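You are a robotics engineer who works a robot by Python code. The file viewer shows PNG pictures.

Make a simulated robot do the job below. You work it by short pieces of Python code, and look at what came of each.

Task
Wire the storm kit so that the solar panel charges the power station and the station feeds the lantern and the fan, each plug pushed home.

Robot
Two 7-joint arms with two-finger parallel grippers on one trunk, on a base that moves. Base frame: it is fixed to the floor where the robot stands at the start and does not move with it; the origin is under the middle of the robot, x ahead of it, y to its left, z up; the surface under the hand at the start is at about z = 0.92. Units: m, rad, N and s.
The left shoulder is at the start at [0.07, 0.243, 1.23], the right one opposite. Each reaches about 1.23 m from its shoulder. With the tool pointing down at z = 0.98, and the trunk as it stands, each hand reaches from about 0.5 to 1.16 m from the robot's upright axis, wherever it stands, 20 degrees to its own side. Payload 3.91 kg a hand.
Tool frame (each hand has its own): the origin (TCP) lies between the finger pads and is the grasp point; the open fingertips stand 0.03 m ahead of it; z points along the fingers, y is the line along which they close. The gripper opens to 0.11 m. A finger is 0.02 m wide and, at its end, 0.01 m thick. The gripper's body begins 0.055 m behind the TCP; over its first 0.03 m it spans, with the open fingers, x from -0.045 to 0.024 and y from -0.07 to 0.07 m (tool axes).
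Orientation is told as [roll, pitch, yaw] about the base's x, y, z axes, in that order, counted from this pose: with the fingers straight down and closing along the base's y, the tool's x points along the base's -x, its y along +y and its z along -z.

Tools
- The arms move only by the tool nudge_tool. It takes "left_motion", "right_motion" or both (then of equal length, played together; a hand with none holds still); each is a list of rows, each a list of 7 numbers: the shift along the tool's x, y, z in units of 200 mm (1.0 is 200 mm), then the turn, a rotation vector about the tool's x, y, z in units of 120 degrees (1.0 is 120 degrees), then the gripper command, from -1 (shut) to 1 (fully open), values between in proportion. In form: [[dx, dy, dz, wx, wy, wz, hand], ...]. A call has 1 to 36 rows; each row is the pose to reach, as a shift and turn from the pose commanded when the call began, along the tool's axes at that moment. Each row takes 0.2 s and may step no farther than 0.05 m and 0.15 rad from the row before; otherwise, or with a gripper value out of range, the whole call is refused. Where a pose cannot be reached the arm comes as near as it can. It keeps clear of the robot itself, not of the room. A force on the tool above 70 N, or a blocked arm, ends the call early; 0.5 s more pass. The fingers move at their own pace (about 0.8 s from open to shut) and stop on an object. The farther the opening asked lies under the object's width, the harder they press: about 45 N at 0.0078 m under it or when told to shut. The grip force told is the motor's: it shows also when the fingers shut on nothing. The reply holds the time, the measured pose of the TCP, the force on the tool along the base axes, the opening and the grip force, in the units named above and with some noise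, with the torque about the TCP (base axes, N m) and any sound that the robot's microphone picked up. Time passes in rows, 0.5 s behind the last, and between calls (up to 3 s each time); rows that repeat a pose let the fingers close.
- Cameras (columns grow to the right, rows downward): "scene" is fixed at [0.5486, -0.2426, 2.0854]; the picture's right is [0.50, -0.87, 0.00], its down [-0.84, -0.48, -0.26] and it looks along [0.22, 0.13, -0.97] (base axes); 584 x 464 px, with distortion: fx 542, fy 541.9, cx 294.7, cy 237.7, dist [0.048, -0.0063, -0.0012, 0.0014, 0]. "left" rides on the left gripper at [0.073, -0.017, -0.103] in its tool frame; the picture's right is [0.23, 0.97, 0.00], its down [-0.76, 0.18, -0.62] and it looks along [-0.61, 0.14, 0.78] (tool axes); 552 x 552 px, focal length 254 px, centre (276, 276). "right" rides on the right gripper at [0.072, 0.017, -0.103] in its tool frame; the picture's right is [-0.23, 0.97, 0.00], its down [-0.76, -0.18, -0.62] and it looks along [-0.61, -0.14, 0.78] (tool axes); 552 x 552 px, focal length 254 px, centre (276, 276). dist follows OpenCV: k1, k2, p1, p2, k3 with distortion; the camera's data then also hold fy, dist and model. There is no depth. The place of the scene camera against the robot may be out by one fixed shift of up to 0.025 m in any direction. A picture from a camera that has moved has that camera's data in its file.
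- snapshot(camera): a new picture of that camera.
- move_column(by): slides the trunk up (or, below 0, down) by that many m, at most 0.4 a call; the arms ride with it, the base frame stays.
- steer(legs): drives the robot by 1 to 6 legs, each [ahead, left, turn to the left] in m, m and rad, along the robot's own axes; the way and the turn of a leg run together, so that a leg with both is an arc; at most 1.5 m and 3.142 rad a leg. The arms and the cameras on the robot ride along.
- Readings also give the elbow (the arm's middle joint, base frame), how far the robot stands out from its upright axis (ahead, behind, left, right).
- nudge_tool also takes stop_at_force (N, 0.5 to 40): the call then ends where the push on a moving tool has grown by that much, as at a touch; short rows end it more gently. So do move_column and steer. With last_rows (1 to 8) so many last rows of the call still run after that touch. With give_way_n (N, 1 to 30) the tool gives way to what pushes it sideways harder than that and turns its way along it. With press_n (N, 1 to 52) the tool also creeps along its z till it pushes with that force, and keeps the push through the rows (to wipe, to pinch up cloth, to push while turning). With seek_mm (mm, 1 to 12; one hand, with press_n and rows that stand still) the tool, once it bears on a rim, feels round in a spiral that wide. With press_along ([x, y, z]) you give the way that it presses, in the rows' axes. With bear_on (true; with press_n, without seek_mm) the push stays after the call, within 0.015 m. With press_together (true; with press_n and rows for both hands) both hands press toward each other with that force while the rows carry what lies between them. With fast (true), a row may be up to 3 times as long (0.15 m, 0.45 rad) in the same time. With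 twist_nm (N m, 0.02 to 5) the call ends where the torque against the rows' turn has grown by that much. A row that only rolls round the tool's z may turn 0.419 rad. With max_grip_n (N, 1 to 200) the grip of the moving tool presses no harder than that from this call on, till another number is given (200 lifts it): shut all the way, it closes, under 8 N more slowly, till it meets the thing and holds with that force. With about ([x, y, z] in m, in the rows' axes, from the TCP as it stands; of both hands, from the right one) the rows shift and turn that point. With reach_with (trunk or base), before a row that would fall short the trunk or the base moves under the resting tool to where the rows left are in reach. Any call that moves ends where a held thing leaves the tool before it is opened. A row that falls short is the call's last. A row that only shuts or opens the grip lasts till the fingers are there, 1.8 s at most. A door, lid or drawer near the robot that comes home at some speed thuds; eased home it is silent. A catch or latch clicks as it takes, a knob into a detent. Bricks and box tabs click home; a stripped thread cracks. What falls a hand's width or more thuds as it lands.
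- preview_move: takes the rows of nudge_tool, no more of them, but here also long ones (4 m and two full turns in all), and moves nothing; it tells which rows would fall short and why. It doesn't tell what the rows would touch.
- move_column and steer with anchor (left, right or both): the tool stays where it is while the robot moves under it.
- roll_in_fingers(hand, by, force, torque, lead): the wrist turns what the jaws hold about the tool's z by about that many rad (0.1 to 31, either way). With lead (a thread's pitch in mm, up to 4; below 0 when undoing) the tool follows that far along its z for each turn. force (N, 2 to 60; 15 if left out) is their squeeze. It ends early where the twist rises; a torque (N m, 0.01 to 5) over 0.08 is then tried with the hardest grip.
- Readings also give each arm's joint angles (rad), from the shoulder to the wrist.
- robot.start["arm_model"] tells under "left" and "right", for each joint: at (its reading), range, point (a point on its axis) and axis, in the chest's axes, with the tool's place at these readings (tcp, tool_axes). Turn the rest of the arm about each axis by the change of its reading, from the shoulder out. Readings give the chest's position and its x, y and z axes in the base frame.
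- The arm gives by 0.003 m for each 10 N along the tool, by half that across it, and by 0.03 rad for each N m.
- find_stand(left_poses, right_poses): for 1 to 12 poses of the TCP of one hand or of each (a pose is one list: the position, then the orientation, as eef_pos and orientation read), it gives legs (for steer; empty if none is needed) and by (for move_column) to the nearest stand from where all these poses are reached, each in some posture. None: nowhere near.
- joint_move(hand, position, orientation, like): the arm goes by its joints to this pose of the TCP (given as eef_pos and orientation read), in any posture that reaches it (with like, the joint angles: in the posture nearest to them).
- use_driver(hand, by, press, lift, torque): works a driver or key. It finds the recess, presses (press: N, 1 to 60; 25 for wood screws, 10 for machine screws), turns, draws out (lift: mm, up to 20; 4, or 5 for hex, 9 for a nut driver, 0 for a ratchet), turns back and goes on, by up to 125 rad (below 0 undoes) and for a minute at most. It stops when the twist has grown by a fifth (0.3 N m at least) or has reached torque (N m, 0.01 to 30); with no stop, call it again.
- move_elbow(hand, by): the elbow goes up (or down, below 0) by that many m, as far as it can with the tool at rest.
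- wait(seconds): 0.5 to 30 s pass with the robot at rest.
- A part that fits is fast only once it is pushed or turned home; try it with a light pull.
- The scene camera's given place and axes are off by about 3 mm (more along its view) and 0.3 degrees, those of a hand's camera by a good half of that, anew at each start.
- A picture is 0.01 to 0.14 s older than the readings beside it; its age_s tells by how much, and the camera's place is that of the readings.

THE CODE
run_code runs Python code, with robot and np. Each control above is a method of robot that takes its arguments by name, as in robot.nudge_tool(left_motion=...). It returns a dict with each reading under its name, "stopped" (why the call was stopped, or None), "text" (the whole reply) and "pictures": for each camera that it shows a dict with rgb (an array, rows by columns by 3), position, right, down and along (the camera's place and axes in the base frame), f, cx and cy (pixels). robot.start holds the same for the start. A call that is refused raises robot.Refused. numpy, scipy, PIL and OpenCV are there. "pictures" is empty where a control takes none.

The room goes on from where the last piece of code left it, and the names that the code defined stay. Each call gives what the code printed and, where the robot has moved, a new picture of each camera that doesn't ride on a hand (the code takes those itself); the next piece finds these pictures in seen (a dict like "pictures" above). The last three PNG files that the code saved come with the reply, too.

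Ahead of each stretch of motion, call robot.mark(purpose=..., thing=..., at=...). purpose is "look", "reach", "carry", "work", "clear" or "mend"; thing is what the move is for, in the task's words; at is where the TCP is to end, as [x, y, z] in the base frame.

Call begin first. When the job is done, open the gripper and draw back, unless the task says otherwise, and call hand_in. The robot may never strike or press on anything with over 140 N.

Request:
begin()

```text
The code runs in /workdir/runs/start0.
clock: 0.0
left_eef_pos: [0.8881, 0.2116, 1.2957]
left_orientation: [0.002, 0.001, 0.001]
left_force: [0.9, 0.1, 0.5]
left_ft_torque: [-0.01, 0.01, 0.02]
left_gripper_width: 0.11
left_finger_force: 0.1
left_joint angles: [1.742, 0.616, -1.333, 1.389, -1.494, 1.92, -2.339]
left_elbow: [0.5236, 0.5244, 1.316]
right_eef_pos: [0.6214, -0.4046, 1.3538]
right_orientation: [0.003, -0.001, -0.001]
right_force: [-0.4, -0.1, 0.1]
right_ft_torque: [0.01, -0.02, -0.03]
right_gripper_width: 0.1098
right_finger_force: 0.0
right_joint angles: [-0.225, 2.224, 0.499, 1.953, -0.913, 1.506, -2.539]
right_elbow: [0.1778, -0.6614, 1.558]
trunk travel left (down, up): [-0.675, 0.265]
robot x, y, heading: [-0.0025, 0.0025, -0.004]
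stands out: [0.953, 0.27, 0.617, 0.764]
chest position: [0.0109, -0.0008, 1.2294]
chest axes: [[1.0, 0.0, -0.0089], [0.0, 1.0, 0.0013], [0.0089, -0.0013, 1.0]]
at 0 s; pictures: scene
```

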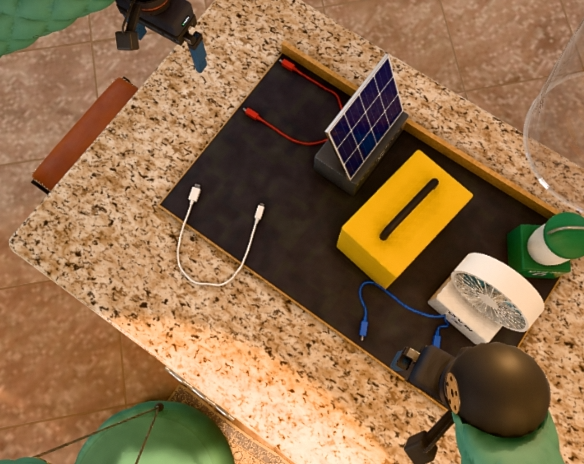

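```python
from PIL import Image
import cv2
print(robot.start.keys())
print(robot.start['arm_model'])
print(robot.start['text'])
P={}
for c in ['scene','left','right']:
    r=robot.snapshot(camera=c)
    p=r['pictures'][c]; P[c]=p
    print(c,{k:v for k,v in p.items() if k!='rgb'})
    im=Image.fromarray(p['rgb']); im=im.resize((im.width*2,im.height*2),Image.LANCZOS); im.save(c+'.png')
```

```text
dict_keys(['stopped', 'text', 'clock', 'left_eef_pos', 'left_orientation', 'left_force', 'left_ft_torque', 'left_gripper_width', 'left_finger_force', 'left_joint angles', 'left_elbow', 'right_eef_pos', 'right_orientation', 'right_force', 'right_ft_torque', 'right_gripper_width', 'right_finger_force', 'right_joint angles', 'right_elbow', 'trunk travel left (down, up)', 'robot x, y, heading', 'stands out', 'chest position', 'chest axes', 'pictures', 'arm_model'])
{'left': {'at': [1.74131, 0.61558, -1.33308, 1.38893, -1.4947, 1.91969, -2.33839], 'range': [[-1.15192, 2.96706], [-0.40143, 2.56563], [-2.56563, 2.56563], [0.03491, 2.51327], [-2.86234, 2.86234], [-2.00713, 2.00713], [-3.00197, 3.00197]], 'point': [[0.059, 0.1575, 0.0011], [0.059, 0.2441, 0.001], [0.1893, 0.3378, 0.0245], [0.5124, 0.5271, 0.0917], [0.6416, 0.4456, 0.1513], [0.8613, 0.2163, 0.2713], [0.8622, 0.2162, 0.2163]], 'axis': [[0.0, -1.0, 0.0013], [-0.1785, 0.0013, 0.9839], [-0.8033, -0.5776, -0.145], [0.3073, -0.1935, -0.9317], [-0.6471, 0.6754, -0.3537], [0.7191, 0.6948, 0.0113], [-0.017, 0.0013, 0.9999]], 'slides': [False, False, False, False, False, False, False], 'tcp': [0.8645, 0.2161, 0.0814], 'tool_axes': [[-0.9999, -0.0006, -0.017], [-0.0006, 1.0, -0.0013], [0.017, -0.0013, -0.9999]]}, 'right': {'at': [-0.2248, 2.22355, 0.49847, 1.95233, -0.91263, 1.50552, -2.5398], 'range': [[-1.15192, 2.96706], [-0.40143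, 2.56563], [-2.56563, 2.56563], [0.03491, 2.51327], [-2.86234, 2.86234], [-2.00713, 2.00713], [-3.00197, 3.00197]], 'point': [[0.059, -0.1542, 0.0015], [0.059, -0.2409, 0.0016], [0.0801, -0.3696, 0.098], [0.1642, -0.6593, 0.3298], [0.3132, -0.5923, 0.3445], [0.5927, -0.4005, 0.3269], [0.5936, -0.4005, 0.2719]], 'axis': [[0.0, -1.0, 0.0013], [-0.9768, 0.0003, 0.2141], [0.13, -0.7936, 0.5944], [-0.3176, 0.5345, 0.7832], [0.8233, 0.5652, -0.0518], [-0.5664, 0.8241, -0.0112], [0.0173, -0.0017, -0.9998]], 'slides': [False, False, False, False, False, False, False], 'tcp': [0.5959, -0.4008, 0.137], 'tool_axes': [[-0.9999, -0.0004, -0.0173], [-0.0004, 1.0, -0.0017], [0.0173, -0.0017, -0.9998]]}}
clock: 0.0
left_eef_pos: [0.8881, 0.2116, 1.2957]
left_orientation: [0.002, 0.001, 0.001]
left_force: [0.9, 0.1, 0.5]
left_ft_torque: [-0.01, 0.01, 0.02]
left_gripper_width: 0.11
left_finger_force: 0.1
left_joint angles: [1.742, 0.616, -1.333, 1.389, -1.494, 1.92, -2.339]
left_elbow: [0.5236, 0.5244, 1.316]
right_eef_pos: [0.6214, -0.4046, 1.3538]
right_orientation: [0.003, -0.001, -0.001]
right_force: [-0.4, -0.1, 0.1]
right_ft_torque: [0.01, -0.02, -0.03]
right_gripper_width: 0.1098
right_finger_force: 0.0
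right_joint angles: [-0.225, 2.224, 0.499, 1.953, -0.913, 1.506, -2.539]
right_elbow: [0.1778, -0.6614, 1.558]
trunk travel left (down, up): [-0.675, 0.265]
robot x, y, heading: [-0.0025, 0.0025, -0.004]
stands out: [0.953, 0.27, 0.617, 0.764]
chest position: [0.0109, -0.0008, 1.2294]
chest axes: [[1.0, 0.0, -0.0089], [0.0, 1.0, 0.0013], [0.0089, -0.0013, 1.0]]
scene {'position': array([ 0.5486, -0.2426,  2.0854]), 'right': array([ 0.4969, -0.8678,  0.    ]), 'down': array([-0.8385, -0.48  , -0.258 ]), 'along': array([ 0.2239,  0.1282, -0.9662]), 'f': 542.0, 'cx': 294.7, 'cy': 237.7, 'fy': 541.9, 'dist': array([ 0.048 , -0.0063, -0.0012,  0.0014,  0.    ]), 'model': 'radial', 'age_s': 0.037}
left {'position': array([0.815 , 0.1951, 1.3981]), 'right': array([-2.280e-01,  9.737e-01, -7.000e-04]), 'down': array([0.7611, 0.1786, 0.6237]), 'along': array([ 0.6073,  0.1417, -0.7817]), 'f': 254.0, 'cx': 276.0, 'cy': 276.0, 'age_s': 0.029}
right {'position': array([ 0.5485, -0.3864,  1.4583]), 'right': array([2.262e-01, 9.740e-01, 1.000e-04]), 'down': array([ 0.7621, -0.177 ,  0.6228]), 'along': array([ 0.6066, -0.1408, -0.7824]), 'f': 254.0, 'cx': 276.0, 'cy': 276.0, 'age_s': 0.038}
at 0 s; pictures: scene.png, left.png, right.png
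```

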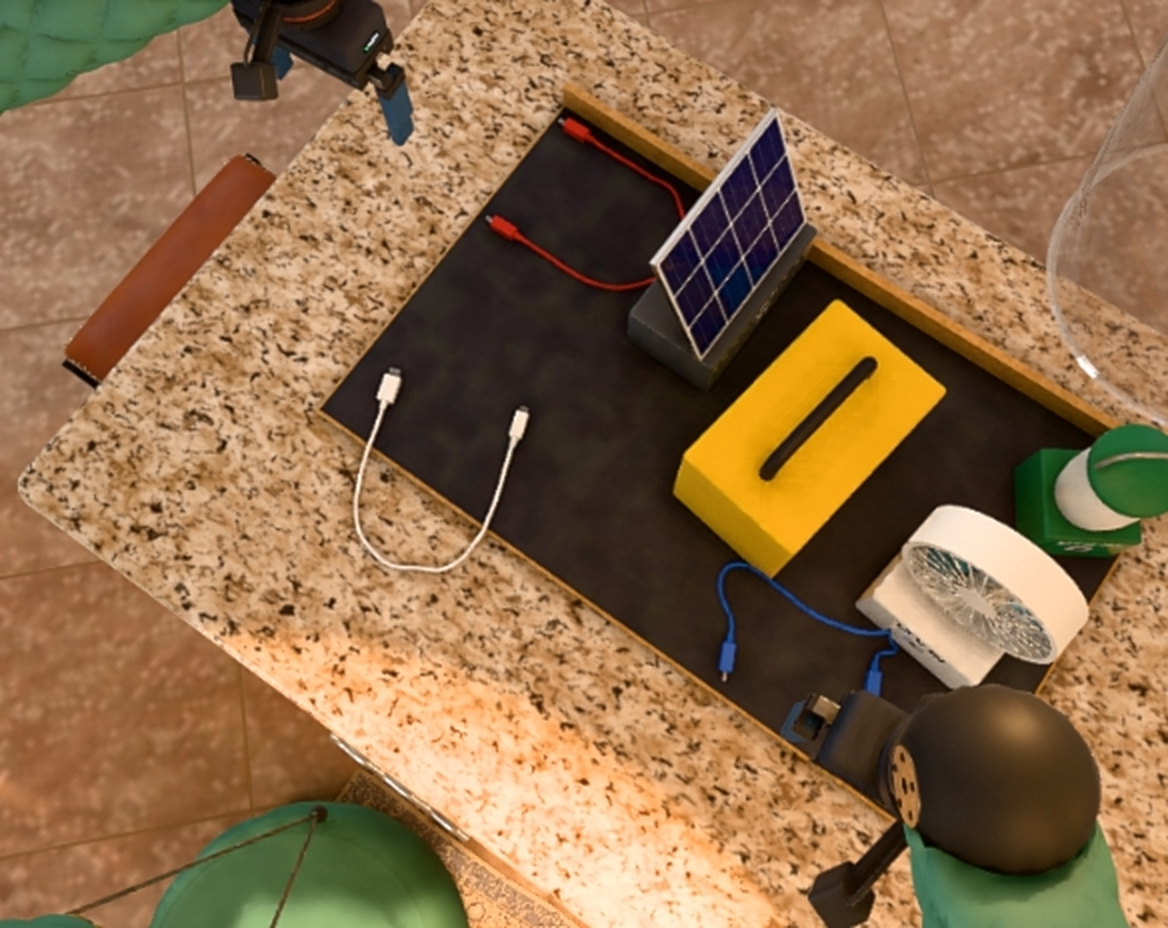

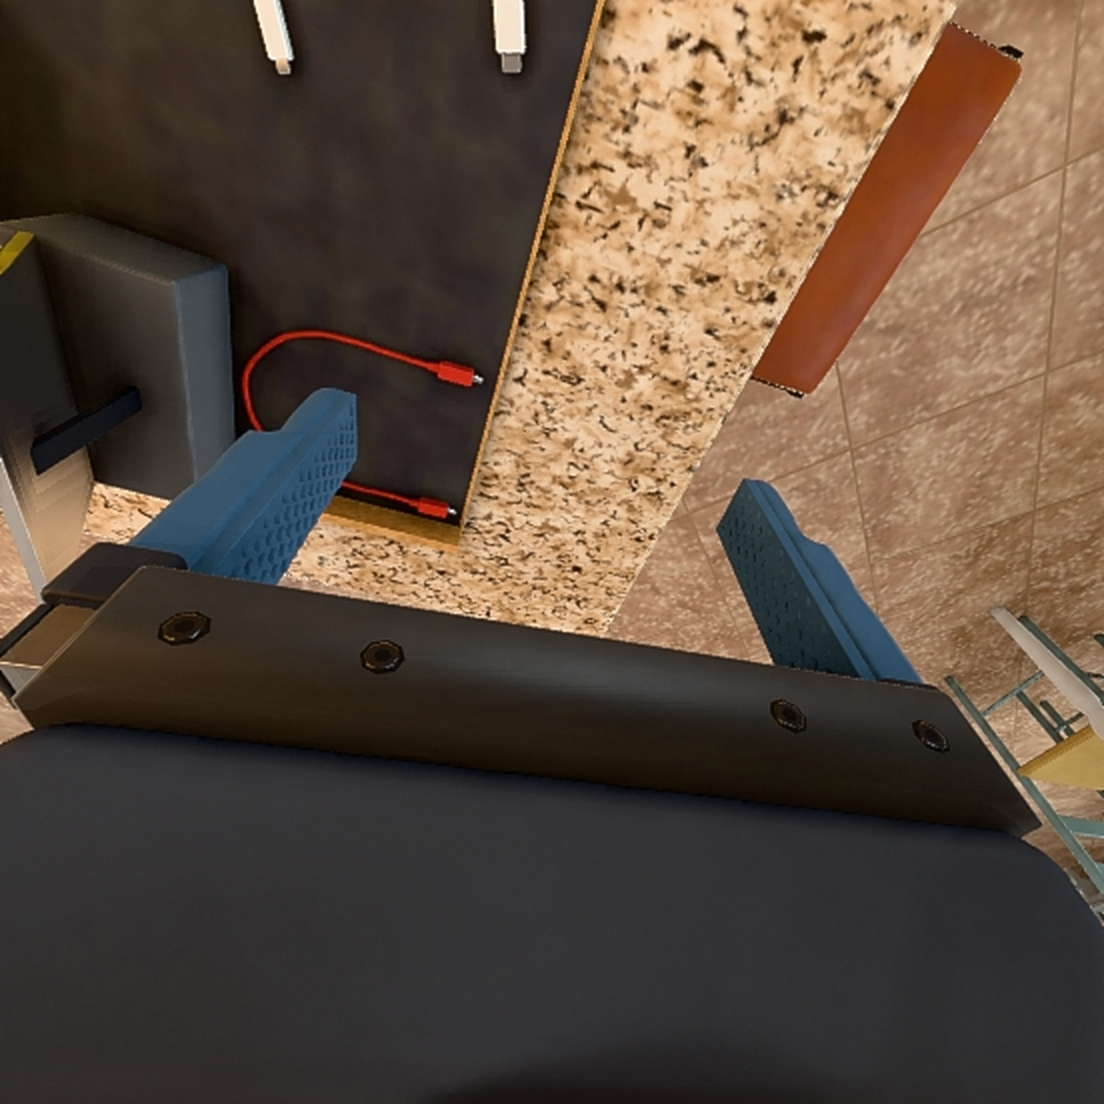

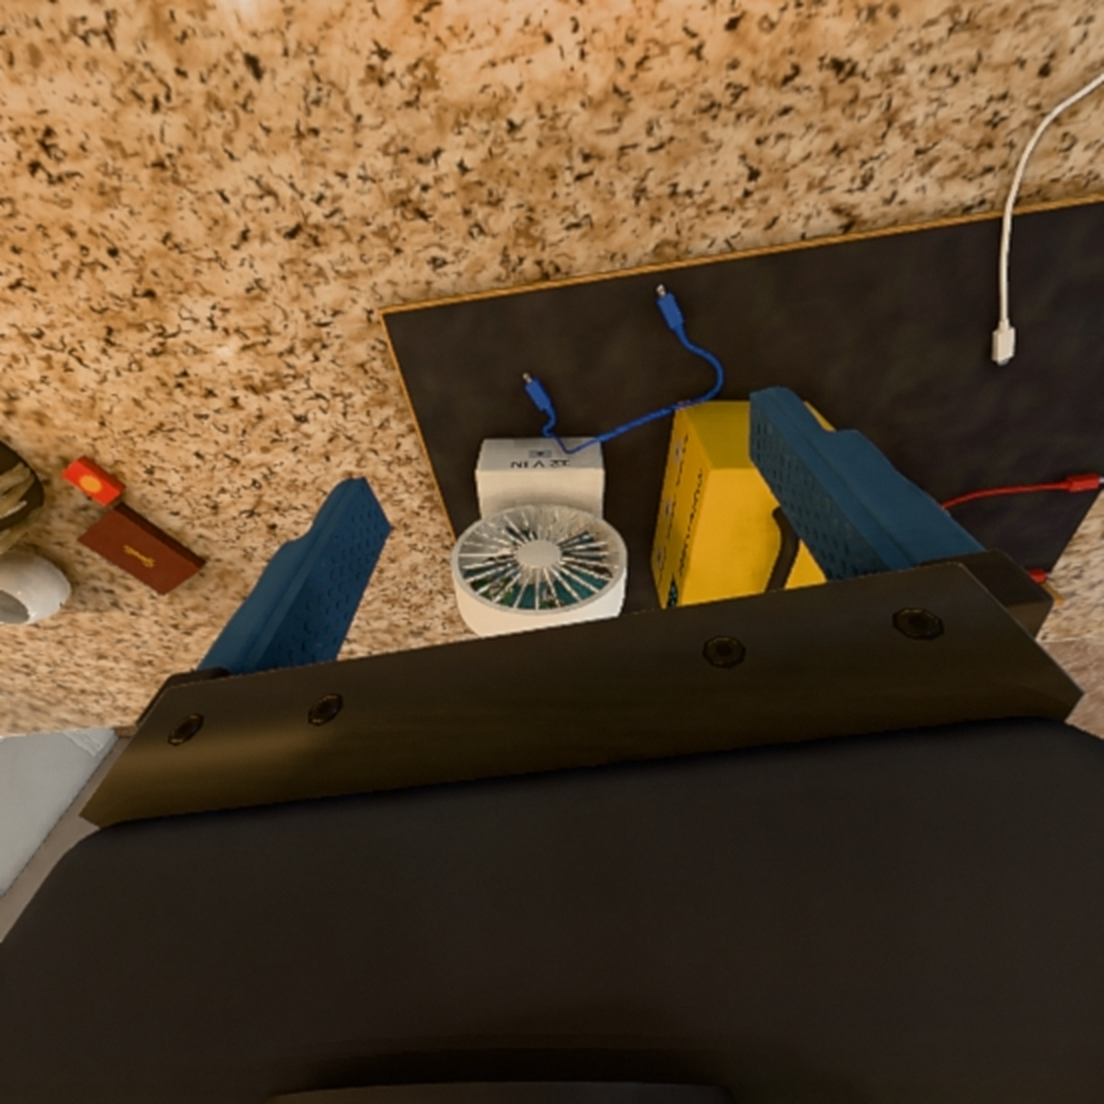

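```python
from scipy.spatial.transform import Rotation as Rot
def ray(p,u,v):
    if 'dist' in p and p['dist'] is not None:
        K=np.array([[p['f'],0,p['cx']],[0,p.get('fy',p['f']),p['cy']],[0,0,1]])
        x,y=cv2.undistortPoints(np.array([[[u,v]]],float),K,np.array(p['dist'],float))[0,0]
    else:
        x=(u-p['cx'])/p['f']; y=(v-p['cy'])/p['f']
    d=np.array(p['along'])+x*np.array(p['right'])+y*np.array(p['down'])
    return np.array(p['position']),d/np.linalg.norm(d)
def onz(p,u,v,z):
    o,d=ray(p,u,v); return o+d*(z-o[2])/d[2]
def proj(p,X):
    X=np.atleast_2d(X)-p['position']
    c=np.stack([X@p['right'],X@p['down'],X@p['along']],1)
    x=c[:,0]/c[:,2];y=c[:,1]/c[:,2]
    if 'dist' in p and p['dist'] is not None:
        k1,k2,p1,p2,k3=p['dist'];r2=x*x+y*y;s=1+k1*r2+k2*r2*r2+k3*r2**3
        x,y=x*s+2*p1*x*y+p2*(r2+2*x*x),y*s+p1*(r2+2*y*y)+2*p2*x*y
    return np.stack([p['cx']+p['f']*x,p['cy']+p.get('fy',p['f'])*y],1)
def tri(obs):
    A=np.zeros((3,3));b=np.zeros(3)
    for p,u,v in obs:
        o,d=ray(p,u,v);M=np.eye(3)-np.outer(d,d);A+=M;b+=M@o
    X=np.linalg.solve(A,b)
    return X,[np.round(proj(p,X)[0]-[u,v],1) for p,u,v in obs]
def crop(p,box,s,name,rot=False,gain=1,grid=True):
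    from PIL import ImageDraw
    a=p['rgb'] if isinstance(p,dict) else p
    im=Image.fromarray(np.clip((a/255.)**(1/gain)*255,0,255).astype(np.uint8)).crop(box)
    im=im.resize((im.width*s,im.height*s),Image.BICUBIC)
    if grid:
        d=ImageDraw.Draw(im)
        st=10 if s>=6 else 20
        for u in range((box[0]//st+1)*st,box[2],st):
            x=(u-box[0]+.5)*s; d.line([(x,0),(x,7)],fill=(0,255,255)); d.text((x+2,7),str(u),fill=(0,255,255))
        for v in range((box[1]//st+1)*st,box[3],st):
            y=(v-box[1]+.5)*s; d.line([(0,y),(7,y)],fill=(0,255,255)); d.text((9,y-5),str(v),fill=(0,255,255))
    if rot: im=im.rotate(180)
    im.save(name)
def avg(c,n=4):
    ps=[robot.snapshot(camera=c)['pictures'][c] for i in range(n)]
    p=dict(ps[-1]); p['rgb']=np.mean([q['rgb'] for q in ps],0).astype(np.uint8)
    for k in ['position','right','down','along']: p[k]=np.mean([q[k] for q in ps],0)
    return p
S0=avg('scene',6);R0=avg('right',6);L0=avg('left',6)
crop(R0,(220,130,400,330),6,'a.png',gain=1.2)
crop(S0,(300,40,584,370),4,'b.png',gain=1.3)
crop(L0,(0,0,290,290),4,'c.png',gain=1.4)
print(tri([(S0,195,187),(L0,255.5,31),(R0,0,0)][:2]))
print(tri([(S0,261,205),(L0,142,33),(R0,501,181)]))
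print(tri([(S0,362,338),(R0,330,145)]))
print(tri([(S0,245,109),(L0,239,190)]))
print(tri([(S0,280,61),(L0,226,255)]))
```

```text
(array([0.78972311, 0.15585605, 0.97232746]), [array([-4.2,  1.8]), array([-5.7,  7.4])])
(array([0.82334239, 0.013891  , 0.94312189]), [array([-5.2,  6.1]), array([-1. ,  8.2]), array([-1.4,  4.8])])
(array([ 0.68749758, -0.31491929,  0.91988424]), [array([-4.9,  3.3]), array([-2.2,  6.9])])
(array([1.01120712, 0.1652782 , 0.93318108]), [array([-3.4,  6. ]), array([-2. ,  8.5])])
(array([1.17683573, 0.16053908, 0.90878122]), [array([-0.7,  5.8]), array([0.8, 5.7])])
at 0 s; pictures: a.png, b.png, c.png
```

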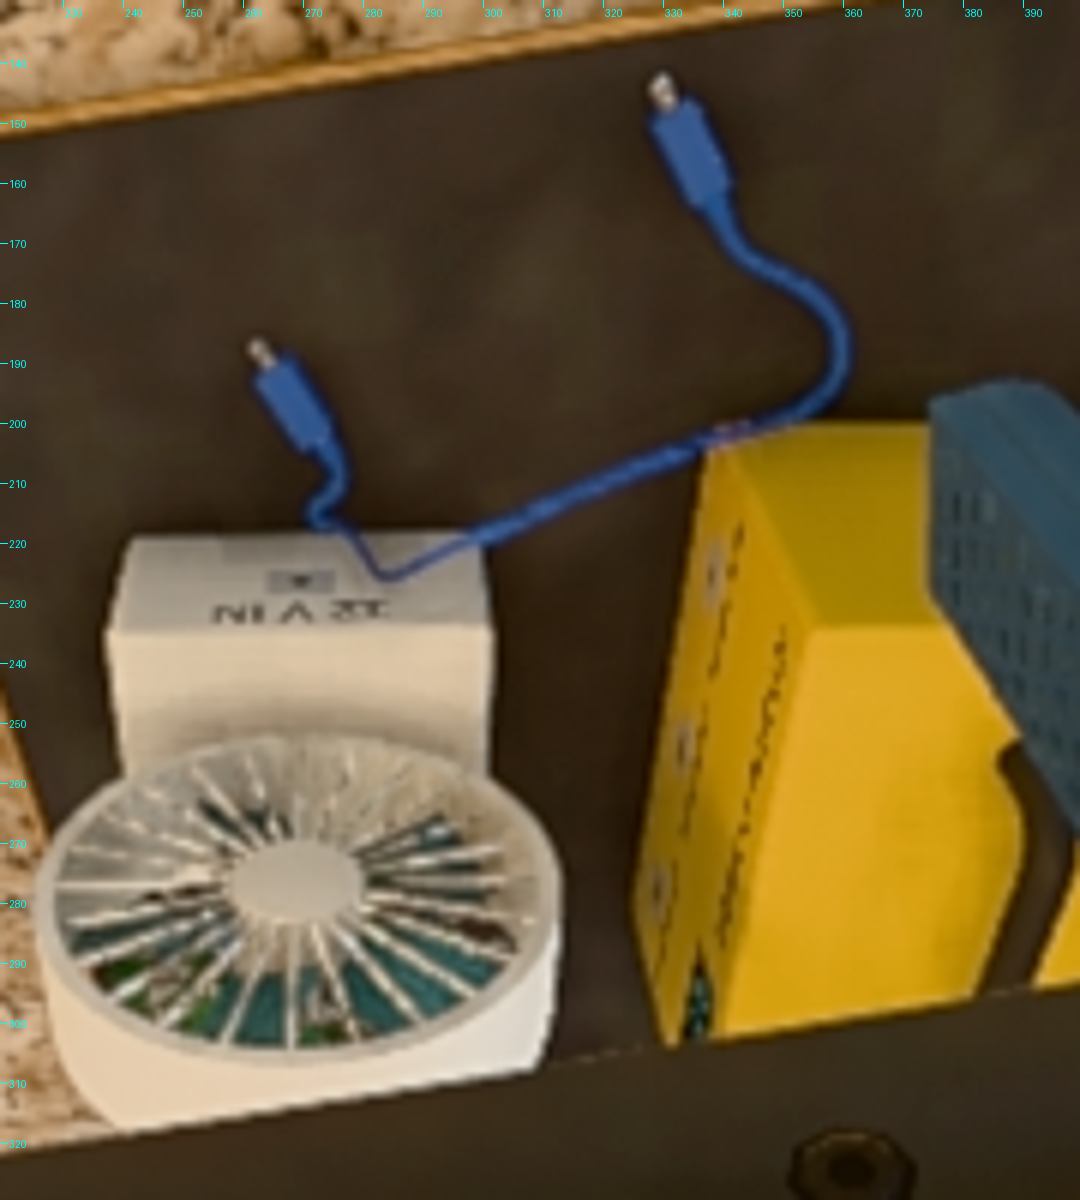

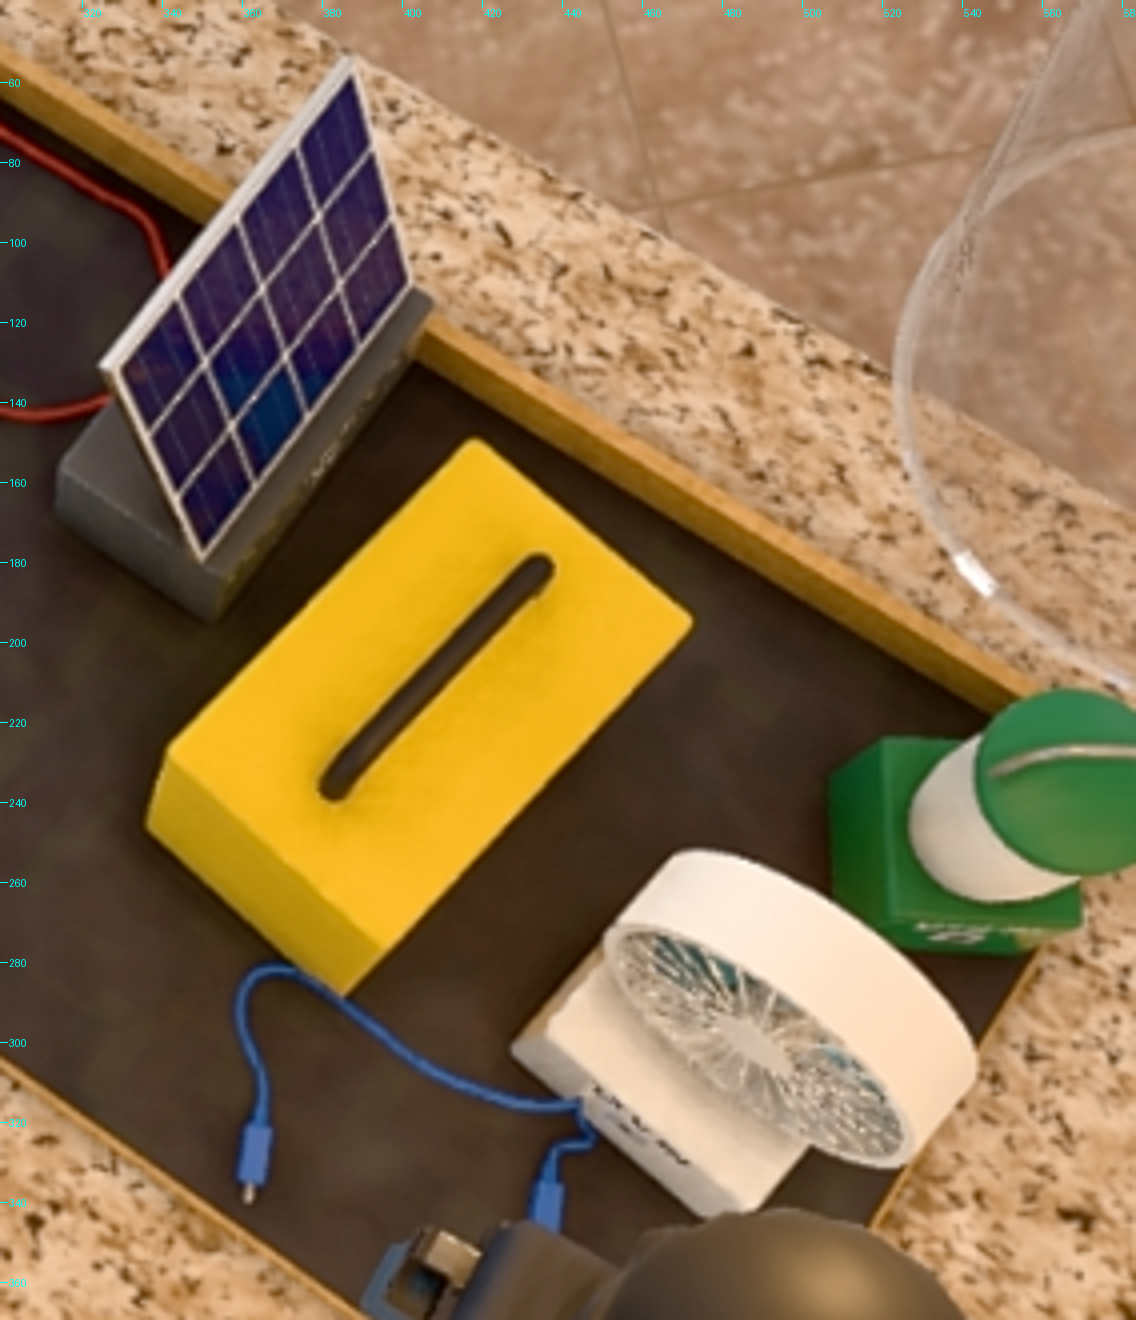

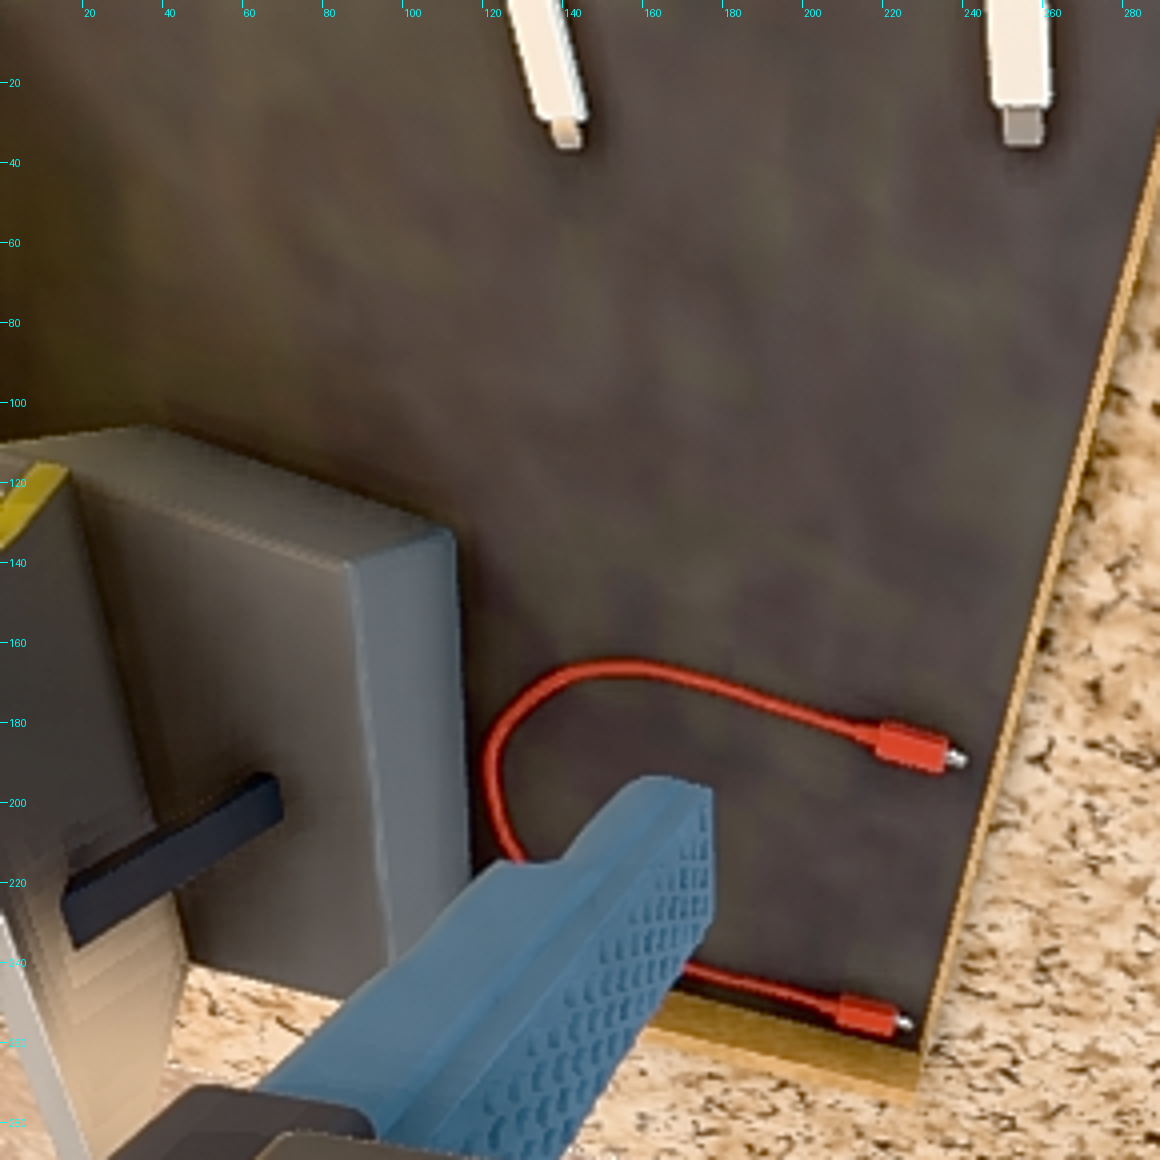

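```python
crop(S0,(140,30,340,300),5,'a.png',gain=1.3)
crop(R0,(370,80,552,320),5,'b.png',gain=1.3)
crop(R0,(310,190,370,310),10,'c.png',gain=1.3)
```

```text
at 0 s; pictures: a.png, b.png, c.png
```

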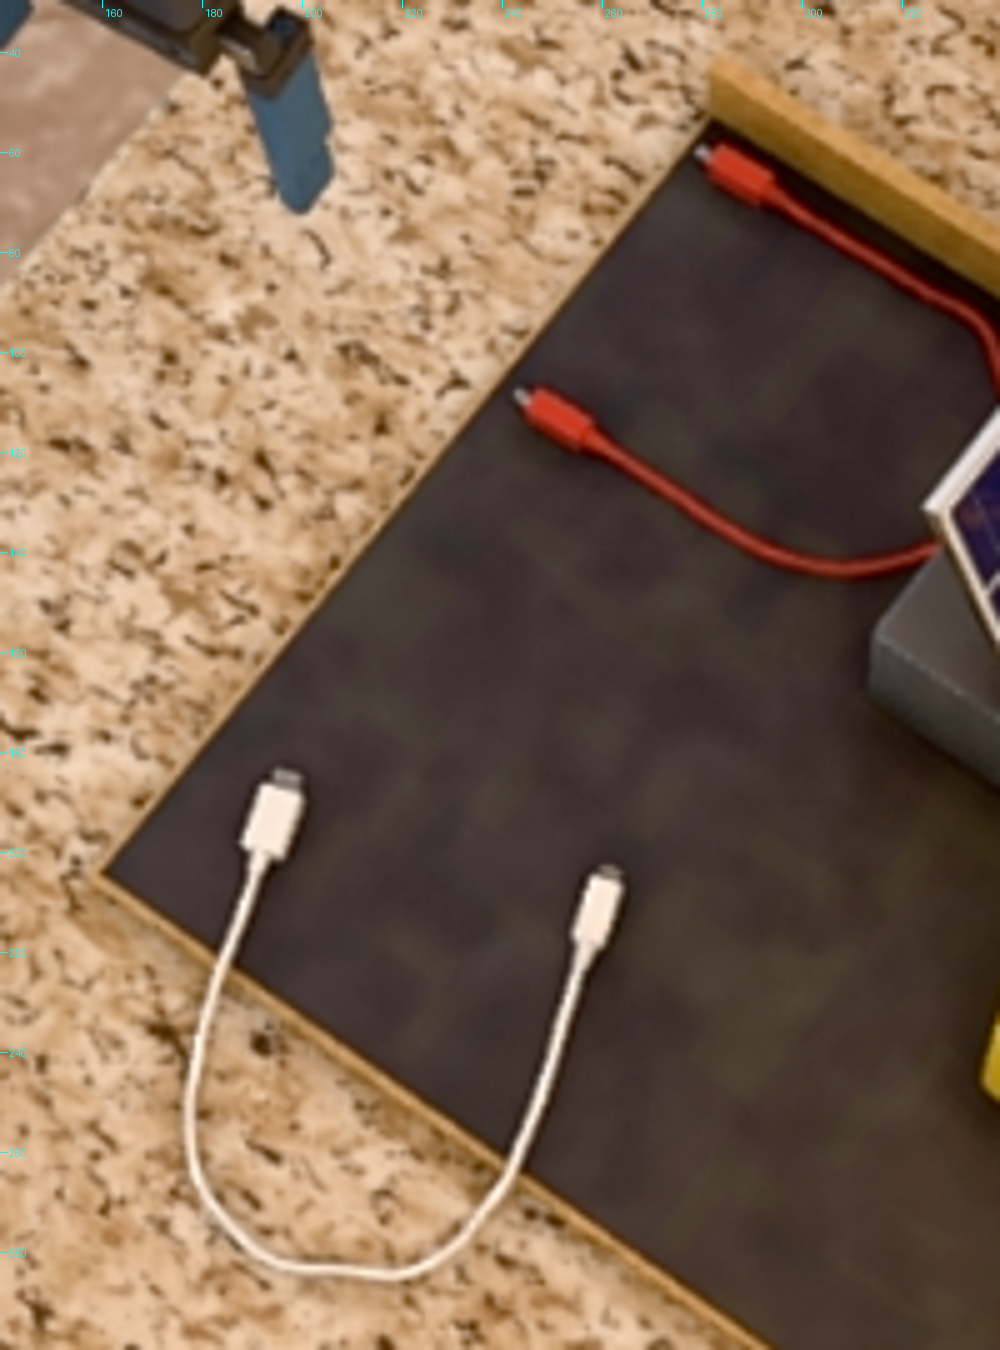

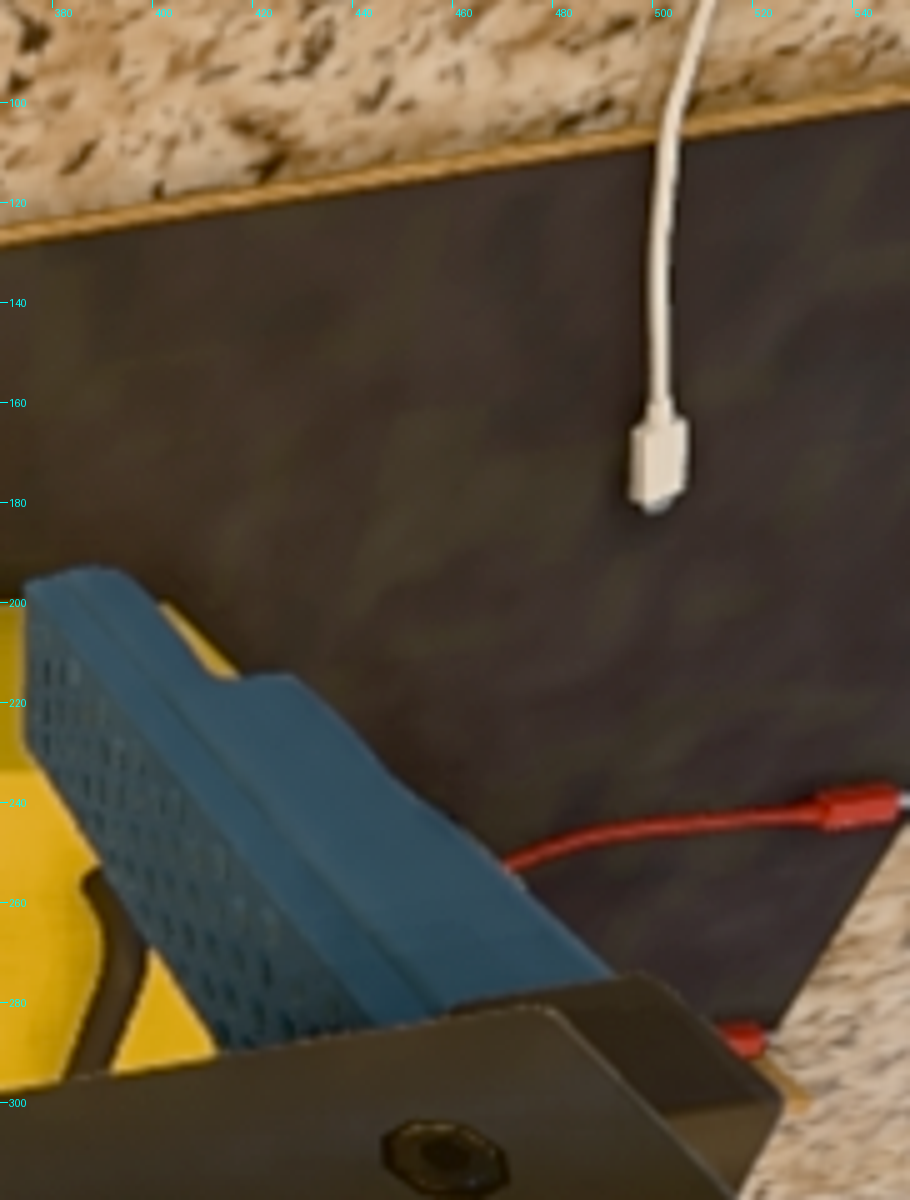

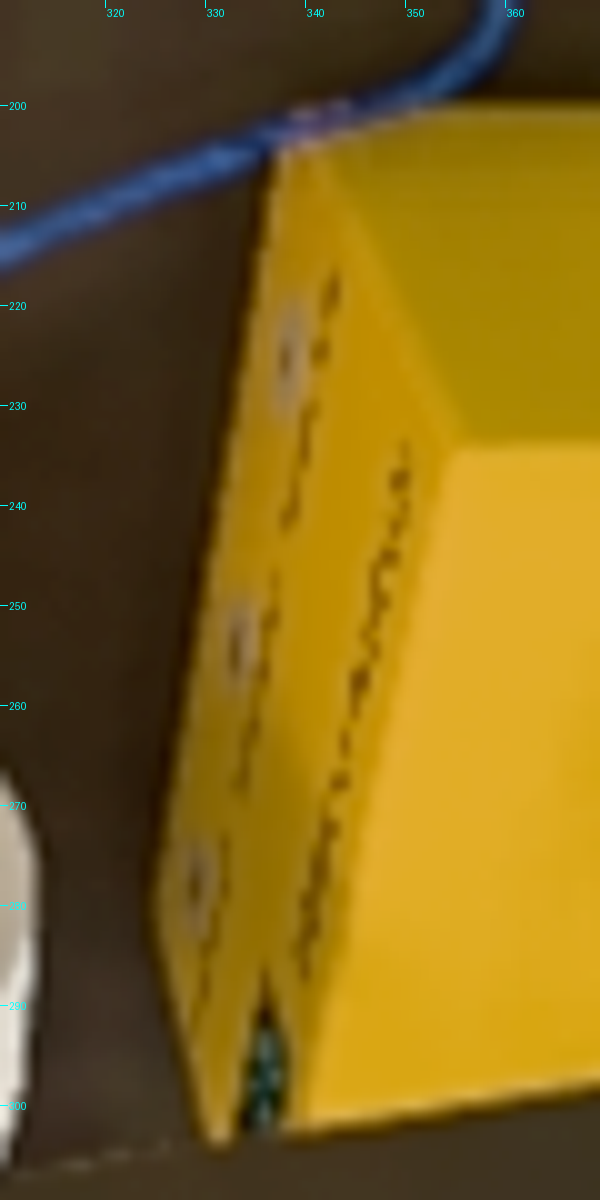

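```python
from scipy.optimize import least_squares
corr=[dict(S=(251,113),L=(227.5,186),R=(541,241)),dict(S=(243.5,109),L=(239.5,189.5)),dict(S=(287.5,64),L=(216,253)),
dict(S=(196.7,184.5),L=(255,31)),dict(S=(261,203.7),L=(141,33),R=(500.5,180.5)),dict(S=(361.3,337.7),R=(330,144.5)),dict(S=(363,328),R=(334.5,155)),
dict(S=(395,276.5),R=(355,234)),dict(S=(281.5,53),L=(229.5,262.5),R=(525,286)),dict(S=(314.5,157),L=(86.5,140.5)),dict(S=(436,341),R=(268.5,196.5))]
def adj(p,dp,dr):
    q=dict(p);Rm=Rot.from_rotvec(dr).as_matrix();q['position']=p['position']+dp
    for k in ['right','down','along']: q[k]=Rm@p[k]
    return q
cams=dict(S=S0,L=L0,R=R0)
X0=np.array([tri([(cams[k],*v) for k,v in c.items()])[0] for c in corr])
def mk(x): return dict(S=adj(S0,x[0:3],x[3:6]),L=adj(L0,x[6:9],x[9:12]),R=adj(R0,x[12:15],x[15:18]))
def res(x):
    C=mk(x);X=x[18:].reshape(-1,3);r=[]
    for c,Xi in zip(corr,X):
        for k,v in c.items(): r+=list((proj(C[k],Xi)[0]-v)/0.6)
    r+=list(x[0:3]/0.02)+list(x[3:6]/0.005)+list(x[6:9]/0.002)+list(x[9:12]/0.004)+list(x[12:15]/0.002)+list(x[15:18]/0.004)
    return np.array(r)
s=least_squares(res,np.r_[np.zeros(18),X0.ravel()])
np.set_printoptions(precision=4,suppress=True,linewidth=150)
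print(s.x[:18].reshape(-1,3));print(s.x[18:].reshape(-1,3));print(np.round(s.fun,1))
scal=s.x[:6].copy()
def SC(p): return adj(p,scal[:3],scal[3:])
C=mk(s.x);S=C['S']
```

```text
[[-0.0132  0.0032 -0.0163]
 [ 0.      0.0065  0.0119]
 [ 0.0008 -0.0003 -0.0009]
 [-0.0001 -0.0003  0.0011]
 [-0.0007  0.0003  0.001 ]
 [ 0.0024 -0.0043 -0.0066]]
[[ 0.9885  0.146   0.9468]
 [ 0.9901  0.1679  0.9422]
 [ 1.1372  0.1387  0.9442]
 [ 0.7809  0.1586  0.9478]
 [ 0.8165  0.0144  0.9433]
 [ 0.6735 -0.3115  0.9396]
 [ 0.6927 -0.3052  0.9417]
 [ 0.7872 -0.3037  1.0786]
 [ 1.1557  0.1697  0.9395]
 [ 0.9457 -0.0428  1.0076]
 [ 0.7493 -0.4492  0.9205]]
[ 0.4 -0.2 -0.6  1.   0.4 -1.9  0.2 -0.3  0.1 -0.3 -0.1  0.6  0.1  0.6  0.  -0.   0.  -0.   0.8 -0.2 -0.2  0.3  0.4 -1.1 -0.5  0.3 -0.1  0.4 -0.1
  0.1 -0.   0.1  0.8 -0.1  0.5 -0.6 -2.2  0.7  0.6 -1.3 -1.4  3.8  0.4 -0.7  0.1 -0.5  0.   0.   0.  -0.  -0.7  0.2 -0.8  0.   1.3  2.4  0.4 -0.1
 -0.4 -0.  -0.1  0.3 -0.3  0.1  0.5  0.6 -1.1 -1.6]
at 0 s; pictures: none, as the robot has not moved
```

```python
from PIL import ImageDraw
def ortho(p,z,xr,yr,res=0.001,name=None,gain=1.3,step=0.05):
    xs=np.arange(xr[1],xr[0],-res);ys=np.arange(yr[1],yr[0],-res)
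    Xg,Yg=np.meshgrid(xs,ys,indexing='ij')
    uv=proj(p,np.stack([Xg.ravel(),Yg.ravel(),np.full(Xg.size,z)],1)).reshape(*Xg.shape,2).astype(np.float32)
    a=cv2.remap(p['rgb'],uv[...,0],uv[...,1],cv2.INTER_CUBIC)
    im=Image.fromarray(np.clip((a/255.)**(1/gain)*255,0,255).astype(np.uint8));d=ImageDraw.Draw(im)
    for x in np.arange(np.ceil(xr[0]/step)*step,xr[1],step):
        r=(xr[1]-x)/res;d.text((0,r),'%.3f'%x,fill=(0,255,255))
        for y in np.arange(np.ceil(yr[0]/step)*step,yr[1],step):
            c=(yr[1]-y)/res;d.line([(c-2,r),(c+2,r)],fill=(0,255,255));d.line([(c,r-2),(c,r+2)],fill=(0,255,255))
    for y in np.arange(np.ceil(yr[0]/step)*step,yr[1],step):
        d.text(((yr[1]-y)/res,0),'%.3f'%y,fill=(0,255,255))
    if name: im.save(name)
    return im
ortho(S,0.938,(0.5,1.25),(-0.7,0.3),0.0008,'a.png')
zm=0.935
print('station bottom',onz(S,336,245.5,zm),onz(S,385.5,288,zm))
print('station top',[onz(S,*q,1.075) for q in [(341.5,226),(395,276.5),(472.5,194.5),(418,148.5)]])
print('handle',[onz(S,*q,1.10) for q in [(383,236),(434,181)]])
print('panel bottom',[onz(S,*q,zm) for q in [(313,167),(351.5,194.5),(402,129)]])
print('panel base top',[onz(S,*q,1.0) for q in [(314.5,157),(353,185),(407.5,114.5)]])
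print('fan bottom',[onz(S,*q,zm) for q in [(427,301),(474,343)]], [onz(C['R'],*q,zm) for q in [(241,219),(299,218)]])
print('fan top',[onz(C['R'],*q,1.0) for q in [(237,235),(301.5,235)]])
print('lantern',[onz(S,*q,zm) for q in [(507,234),(508,265),(520,277),(555,277.5)]],[onz(S,*q,1.0) for q in [(520,224),(524,269),(570,270)]])
print('station ports',[ray(C['R'],*q) for q in [(338.5,225),(333.5,254),(329,277.5)]])
```

```text
station bottom [ 0.8188 -0.1715  0.935 ] [ 0.7911 -0.3065  0.935 ]
station top [array([ 0.8224, -0.1702,  1.075 ]), array([ 0.7875, -0.3032,  1.075 ]), array([ 1.0042, -0.356 ,  1.075 ]), array([ 1.0368, -0.2223,  1.075 ])]
handle [array([ 0.8371, -0.2472,  1.1   ]), array([ 0.9804, -0.2791,  1.1   ])]
panel bottom [array([ 0.9502, -0.0385,  0.935 ]), array([ 0.937 , -0.1441,  0.935 ]), array([ 1.1316, -0.1667,  0.935 ])]
panel base top [array([ 0.9476, -0.0414,  1.    ]), array([ 0.9338, -0.1421,  1.    ]), array([ 1.1333, -0.1652,  1.    ])]
fan bottom [array([ 0.8107, -0.3937,  0.935 ]), array([ 0.7823, -0.5143,  0.935 ])] [array([ 0.7794, -0.5204,  0.935 ]), array([ 0.8075, -0.3935,  0.935 ])]
fan top [array([ 0.7827, -0.523 ,  1.    ]), array([ 0.8138, -0.3943,  1.    ])]
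lantern [array([ 1.0262, -0.4746,  0.935 ]), array([ 0.9654, -0.5051,  0.935 ]), array([ 0.9545, -0.5373,  0.935 ]), array([ 0.99  , -0.5996,  0.935 ])] [array([ 1.0303, -0.4746,  1.    ]), array([ 0.9492, -0.5202,  1.    ]), array([ 0.9926, -0.5978,  1.    ])]
station ports [(array([ 0.5478, -0.3861,  1.4593]), array([ 0.4899,  0.1269, -0.8625])), (array([ 0.5478, -0.3861,  1.4593]), array([ 0.5792,  0.0905, -0.8101])), (array([ 0.5478, -0.3861,  1.4593]), array([ 0.6481,  0.0576, -0.7594]))]
at 0 s; pictures: a.png
```

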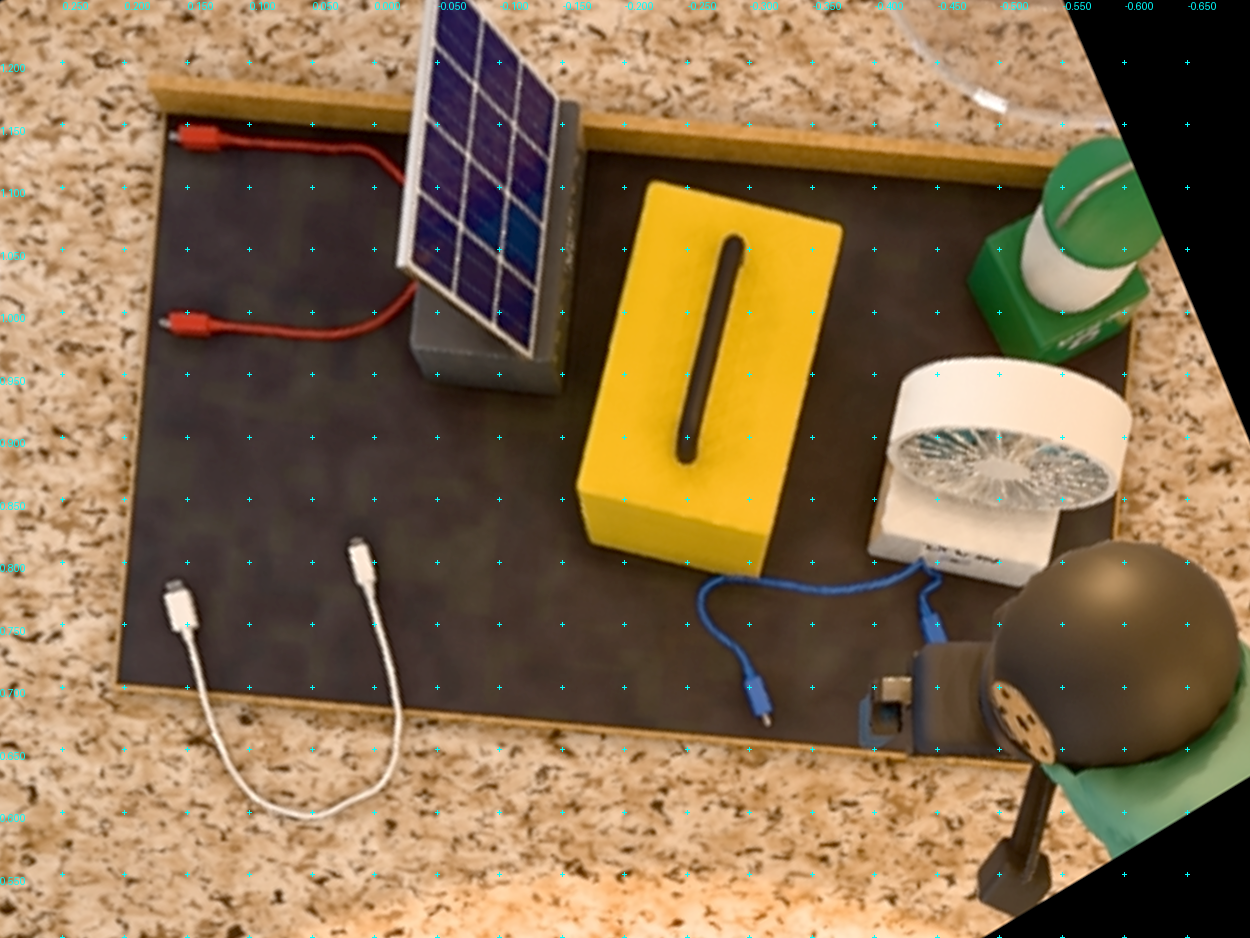

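```python
Rr=C['R'];Ll=C['L']
print('fan hub',tri([(S,490,301),(Rr,269,276.5)]))
print('counter near edge',[onz(S,*q,0.92) for q in [(10,243),(100,315),(170,372),(290,464)]])
print('counter left edge',[onz(S,*q,0.92) for q in [(100,133),(210,5)]])
print('counter far edge',[onz(S,*q,0.92) for q in [(310,2),(460,92),(583,165)]])
print('panel plate',[ray(S,*q)[1] for q in [(326,131),(387,54),(350,179),(402,110)]])
for z in (1.10,1.13,1.16): print(z,[onz(S,*q,z) for q in [(326,131),(387,54)]])
print([onz(S,*q,1.005) for q in [(350,179),(402,110)]])
for z in (1.10,1.13,1.16): print('lantern top',z,onz(S,567,235,z))
print('bystanders',[onz(Rr,*q,0.93) for q in [(47,240),(70,275),(100,280),(30,295),(20,240)]])
ortho(Rr,0.92,(0.3,1.5),(-1.4,-0.1),0.0012,'a.png',step=0.1)
def rect(p,o,e1,e2,w,h,res,name,gain=1.2):
    a=np.arange(0,w,res);b=np.arange(h,0,-res);B,A=np.meshgrid(b,a,indexing='ij')
    X=np.array(o)+A[...,None]*np.array(e1)+B[...,None]*np.array(e2)
    uv=proj(p,X.reshape(-1,3)).reshape(*A.shape,2).astype(np.float32)
    im=cv2.remap(p['rgb'],uv[...,0],uv[...,1],cv2.INTER_CUBIC)
    im=Image.fromarray(np.clip((im/255.)**(1/gain)*255,0,255).astype(np.uint8))
    if name: im.save(name)
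    return im
rect(Rr,(0.779,-0.3026,0.925),(0.971,-0.237,0),(0,0,1),0.24,0.16,0.0003,'b.png')
crop(S0,(340,100,420,200),10,'c.png',gain=1.8)
```

```text
fan hub (array([ 0.8274, -0.4659,  1.0992]), [array([-0.6, -0.3]), array([-0.6,  0.2])])
counter near edge [array([0.4691, 0.4417, 0.92  ]), array([0.4395, 0.184 , 0.92  ]), array([ 0.4168, -0.0078,  0.92  ]), array([ 0.3912, -0.3089,  0.92  ])]
counter left edge [array([0.7795, 0.4269, 0.92  ]), array([1.193 , 0.3922, 0.92  ])]
counter far edge [array([1.3239, 0.1858, 0.92  ]), array([ 1.2894, -0.2381,  0.92  ]), array([ 1.2617, -0.5534,  0.92  ])]
panel plate [array([ 0.4008,  0.1738, -0.8995]), array([ 0.5449,  0.1405, -0.8267]), array([ 0.3541,  0.095 , -0.9304]), array([ 0.489 ,  0.0727, -0.8693])]
1.1 [array([ 0.9672, -0.0522,  1.1   ]), array([ 1.1742, -0.0747,  1.1   ])]
1.13 [array([ 0.9538, -0.0579,  1.13  ]), array([ 1.1544, -0.0798,  1.13  ])]
1.16 [array([ 0.9405, -0.0637,  1.16  ]), array([ 1.1347, -0.0849,  1.16  ])]
[array([ 0.9404, -0.1308,  1.005 ]), array([ 1.134 , -0.1504,  1.005 ])]
lantern top 1.1 [ 1.0073 -0.5339  1.1   ]
lantern top 1.13 [ 0.9927 -0.5247  1.13  ]
lantern top 1.16 [ 0.9781 -0.5156  1.16  ]
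bystanders [array([ 0.725 , -0.9894,  0.93  ]), array([ 0.8291, -1.0136,  0.93  ]), array([ 0.8628, -0.9477,  0.93  ]), array([ 0.8643, -1.1755,  0.93  ]), array([ 0.7099, -1.0519,  0.93  ])]
at 0 s; pictures: a.png, b.png, c.png
```

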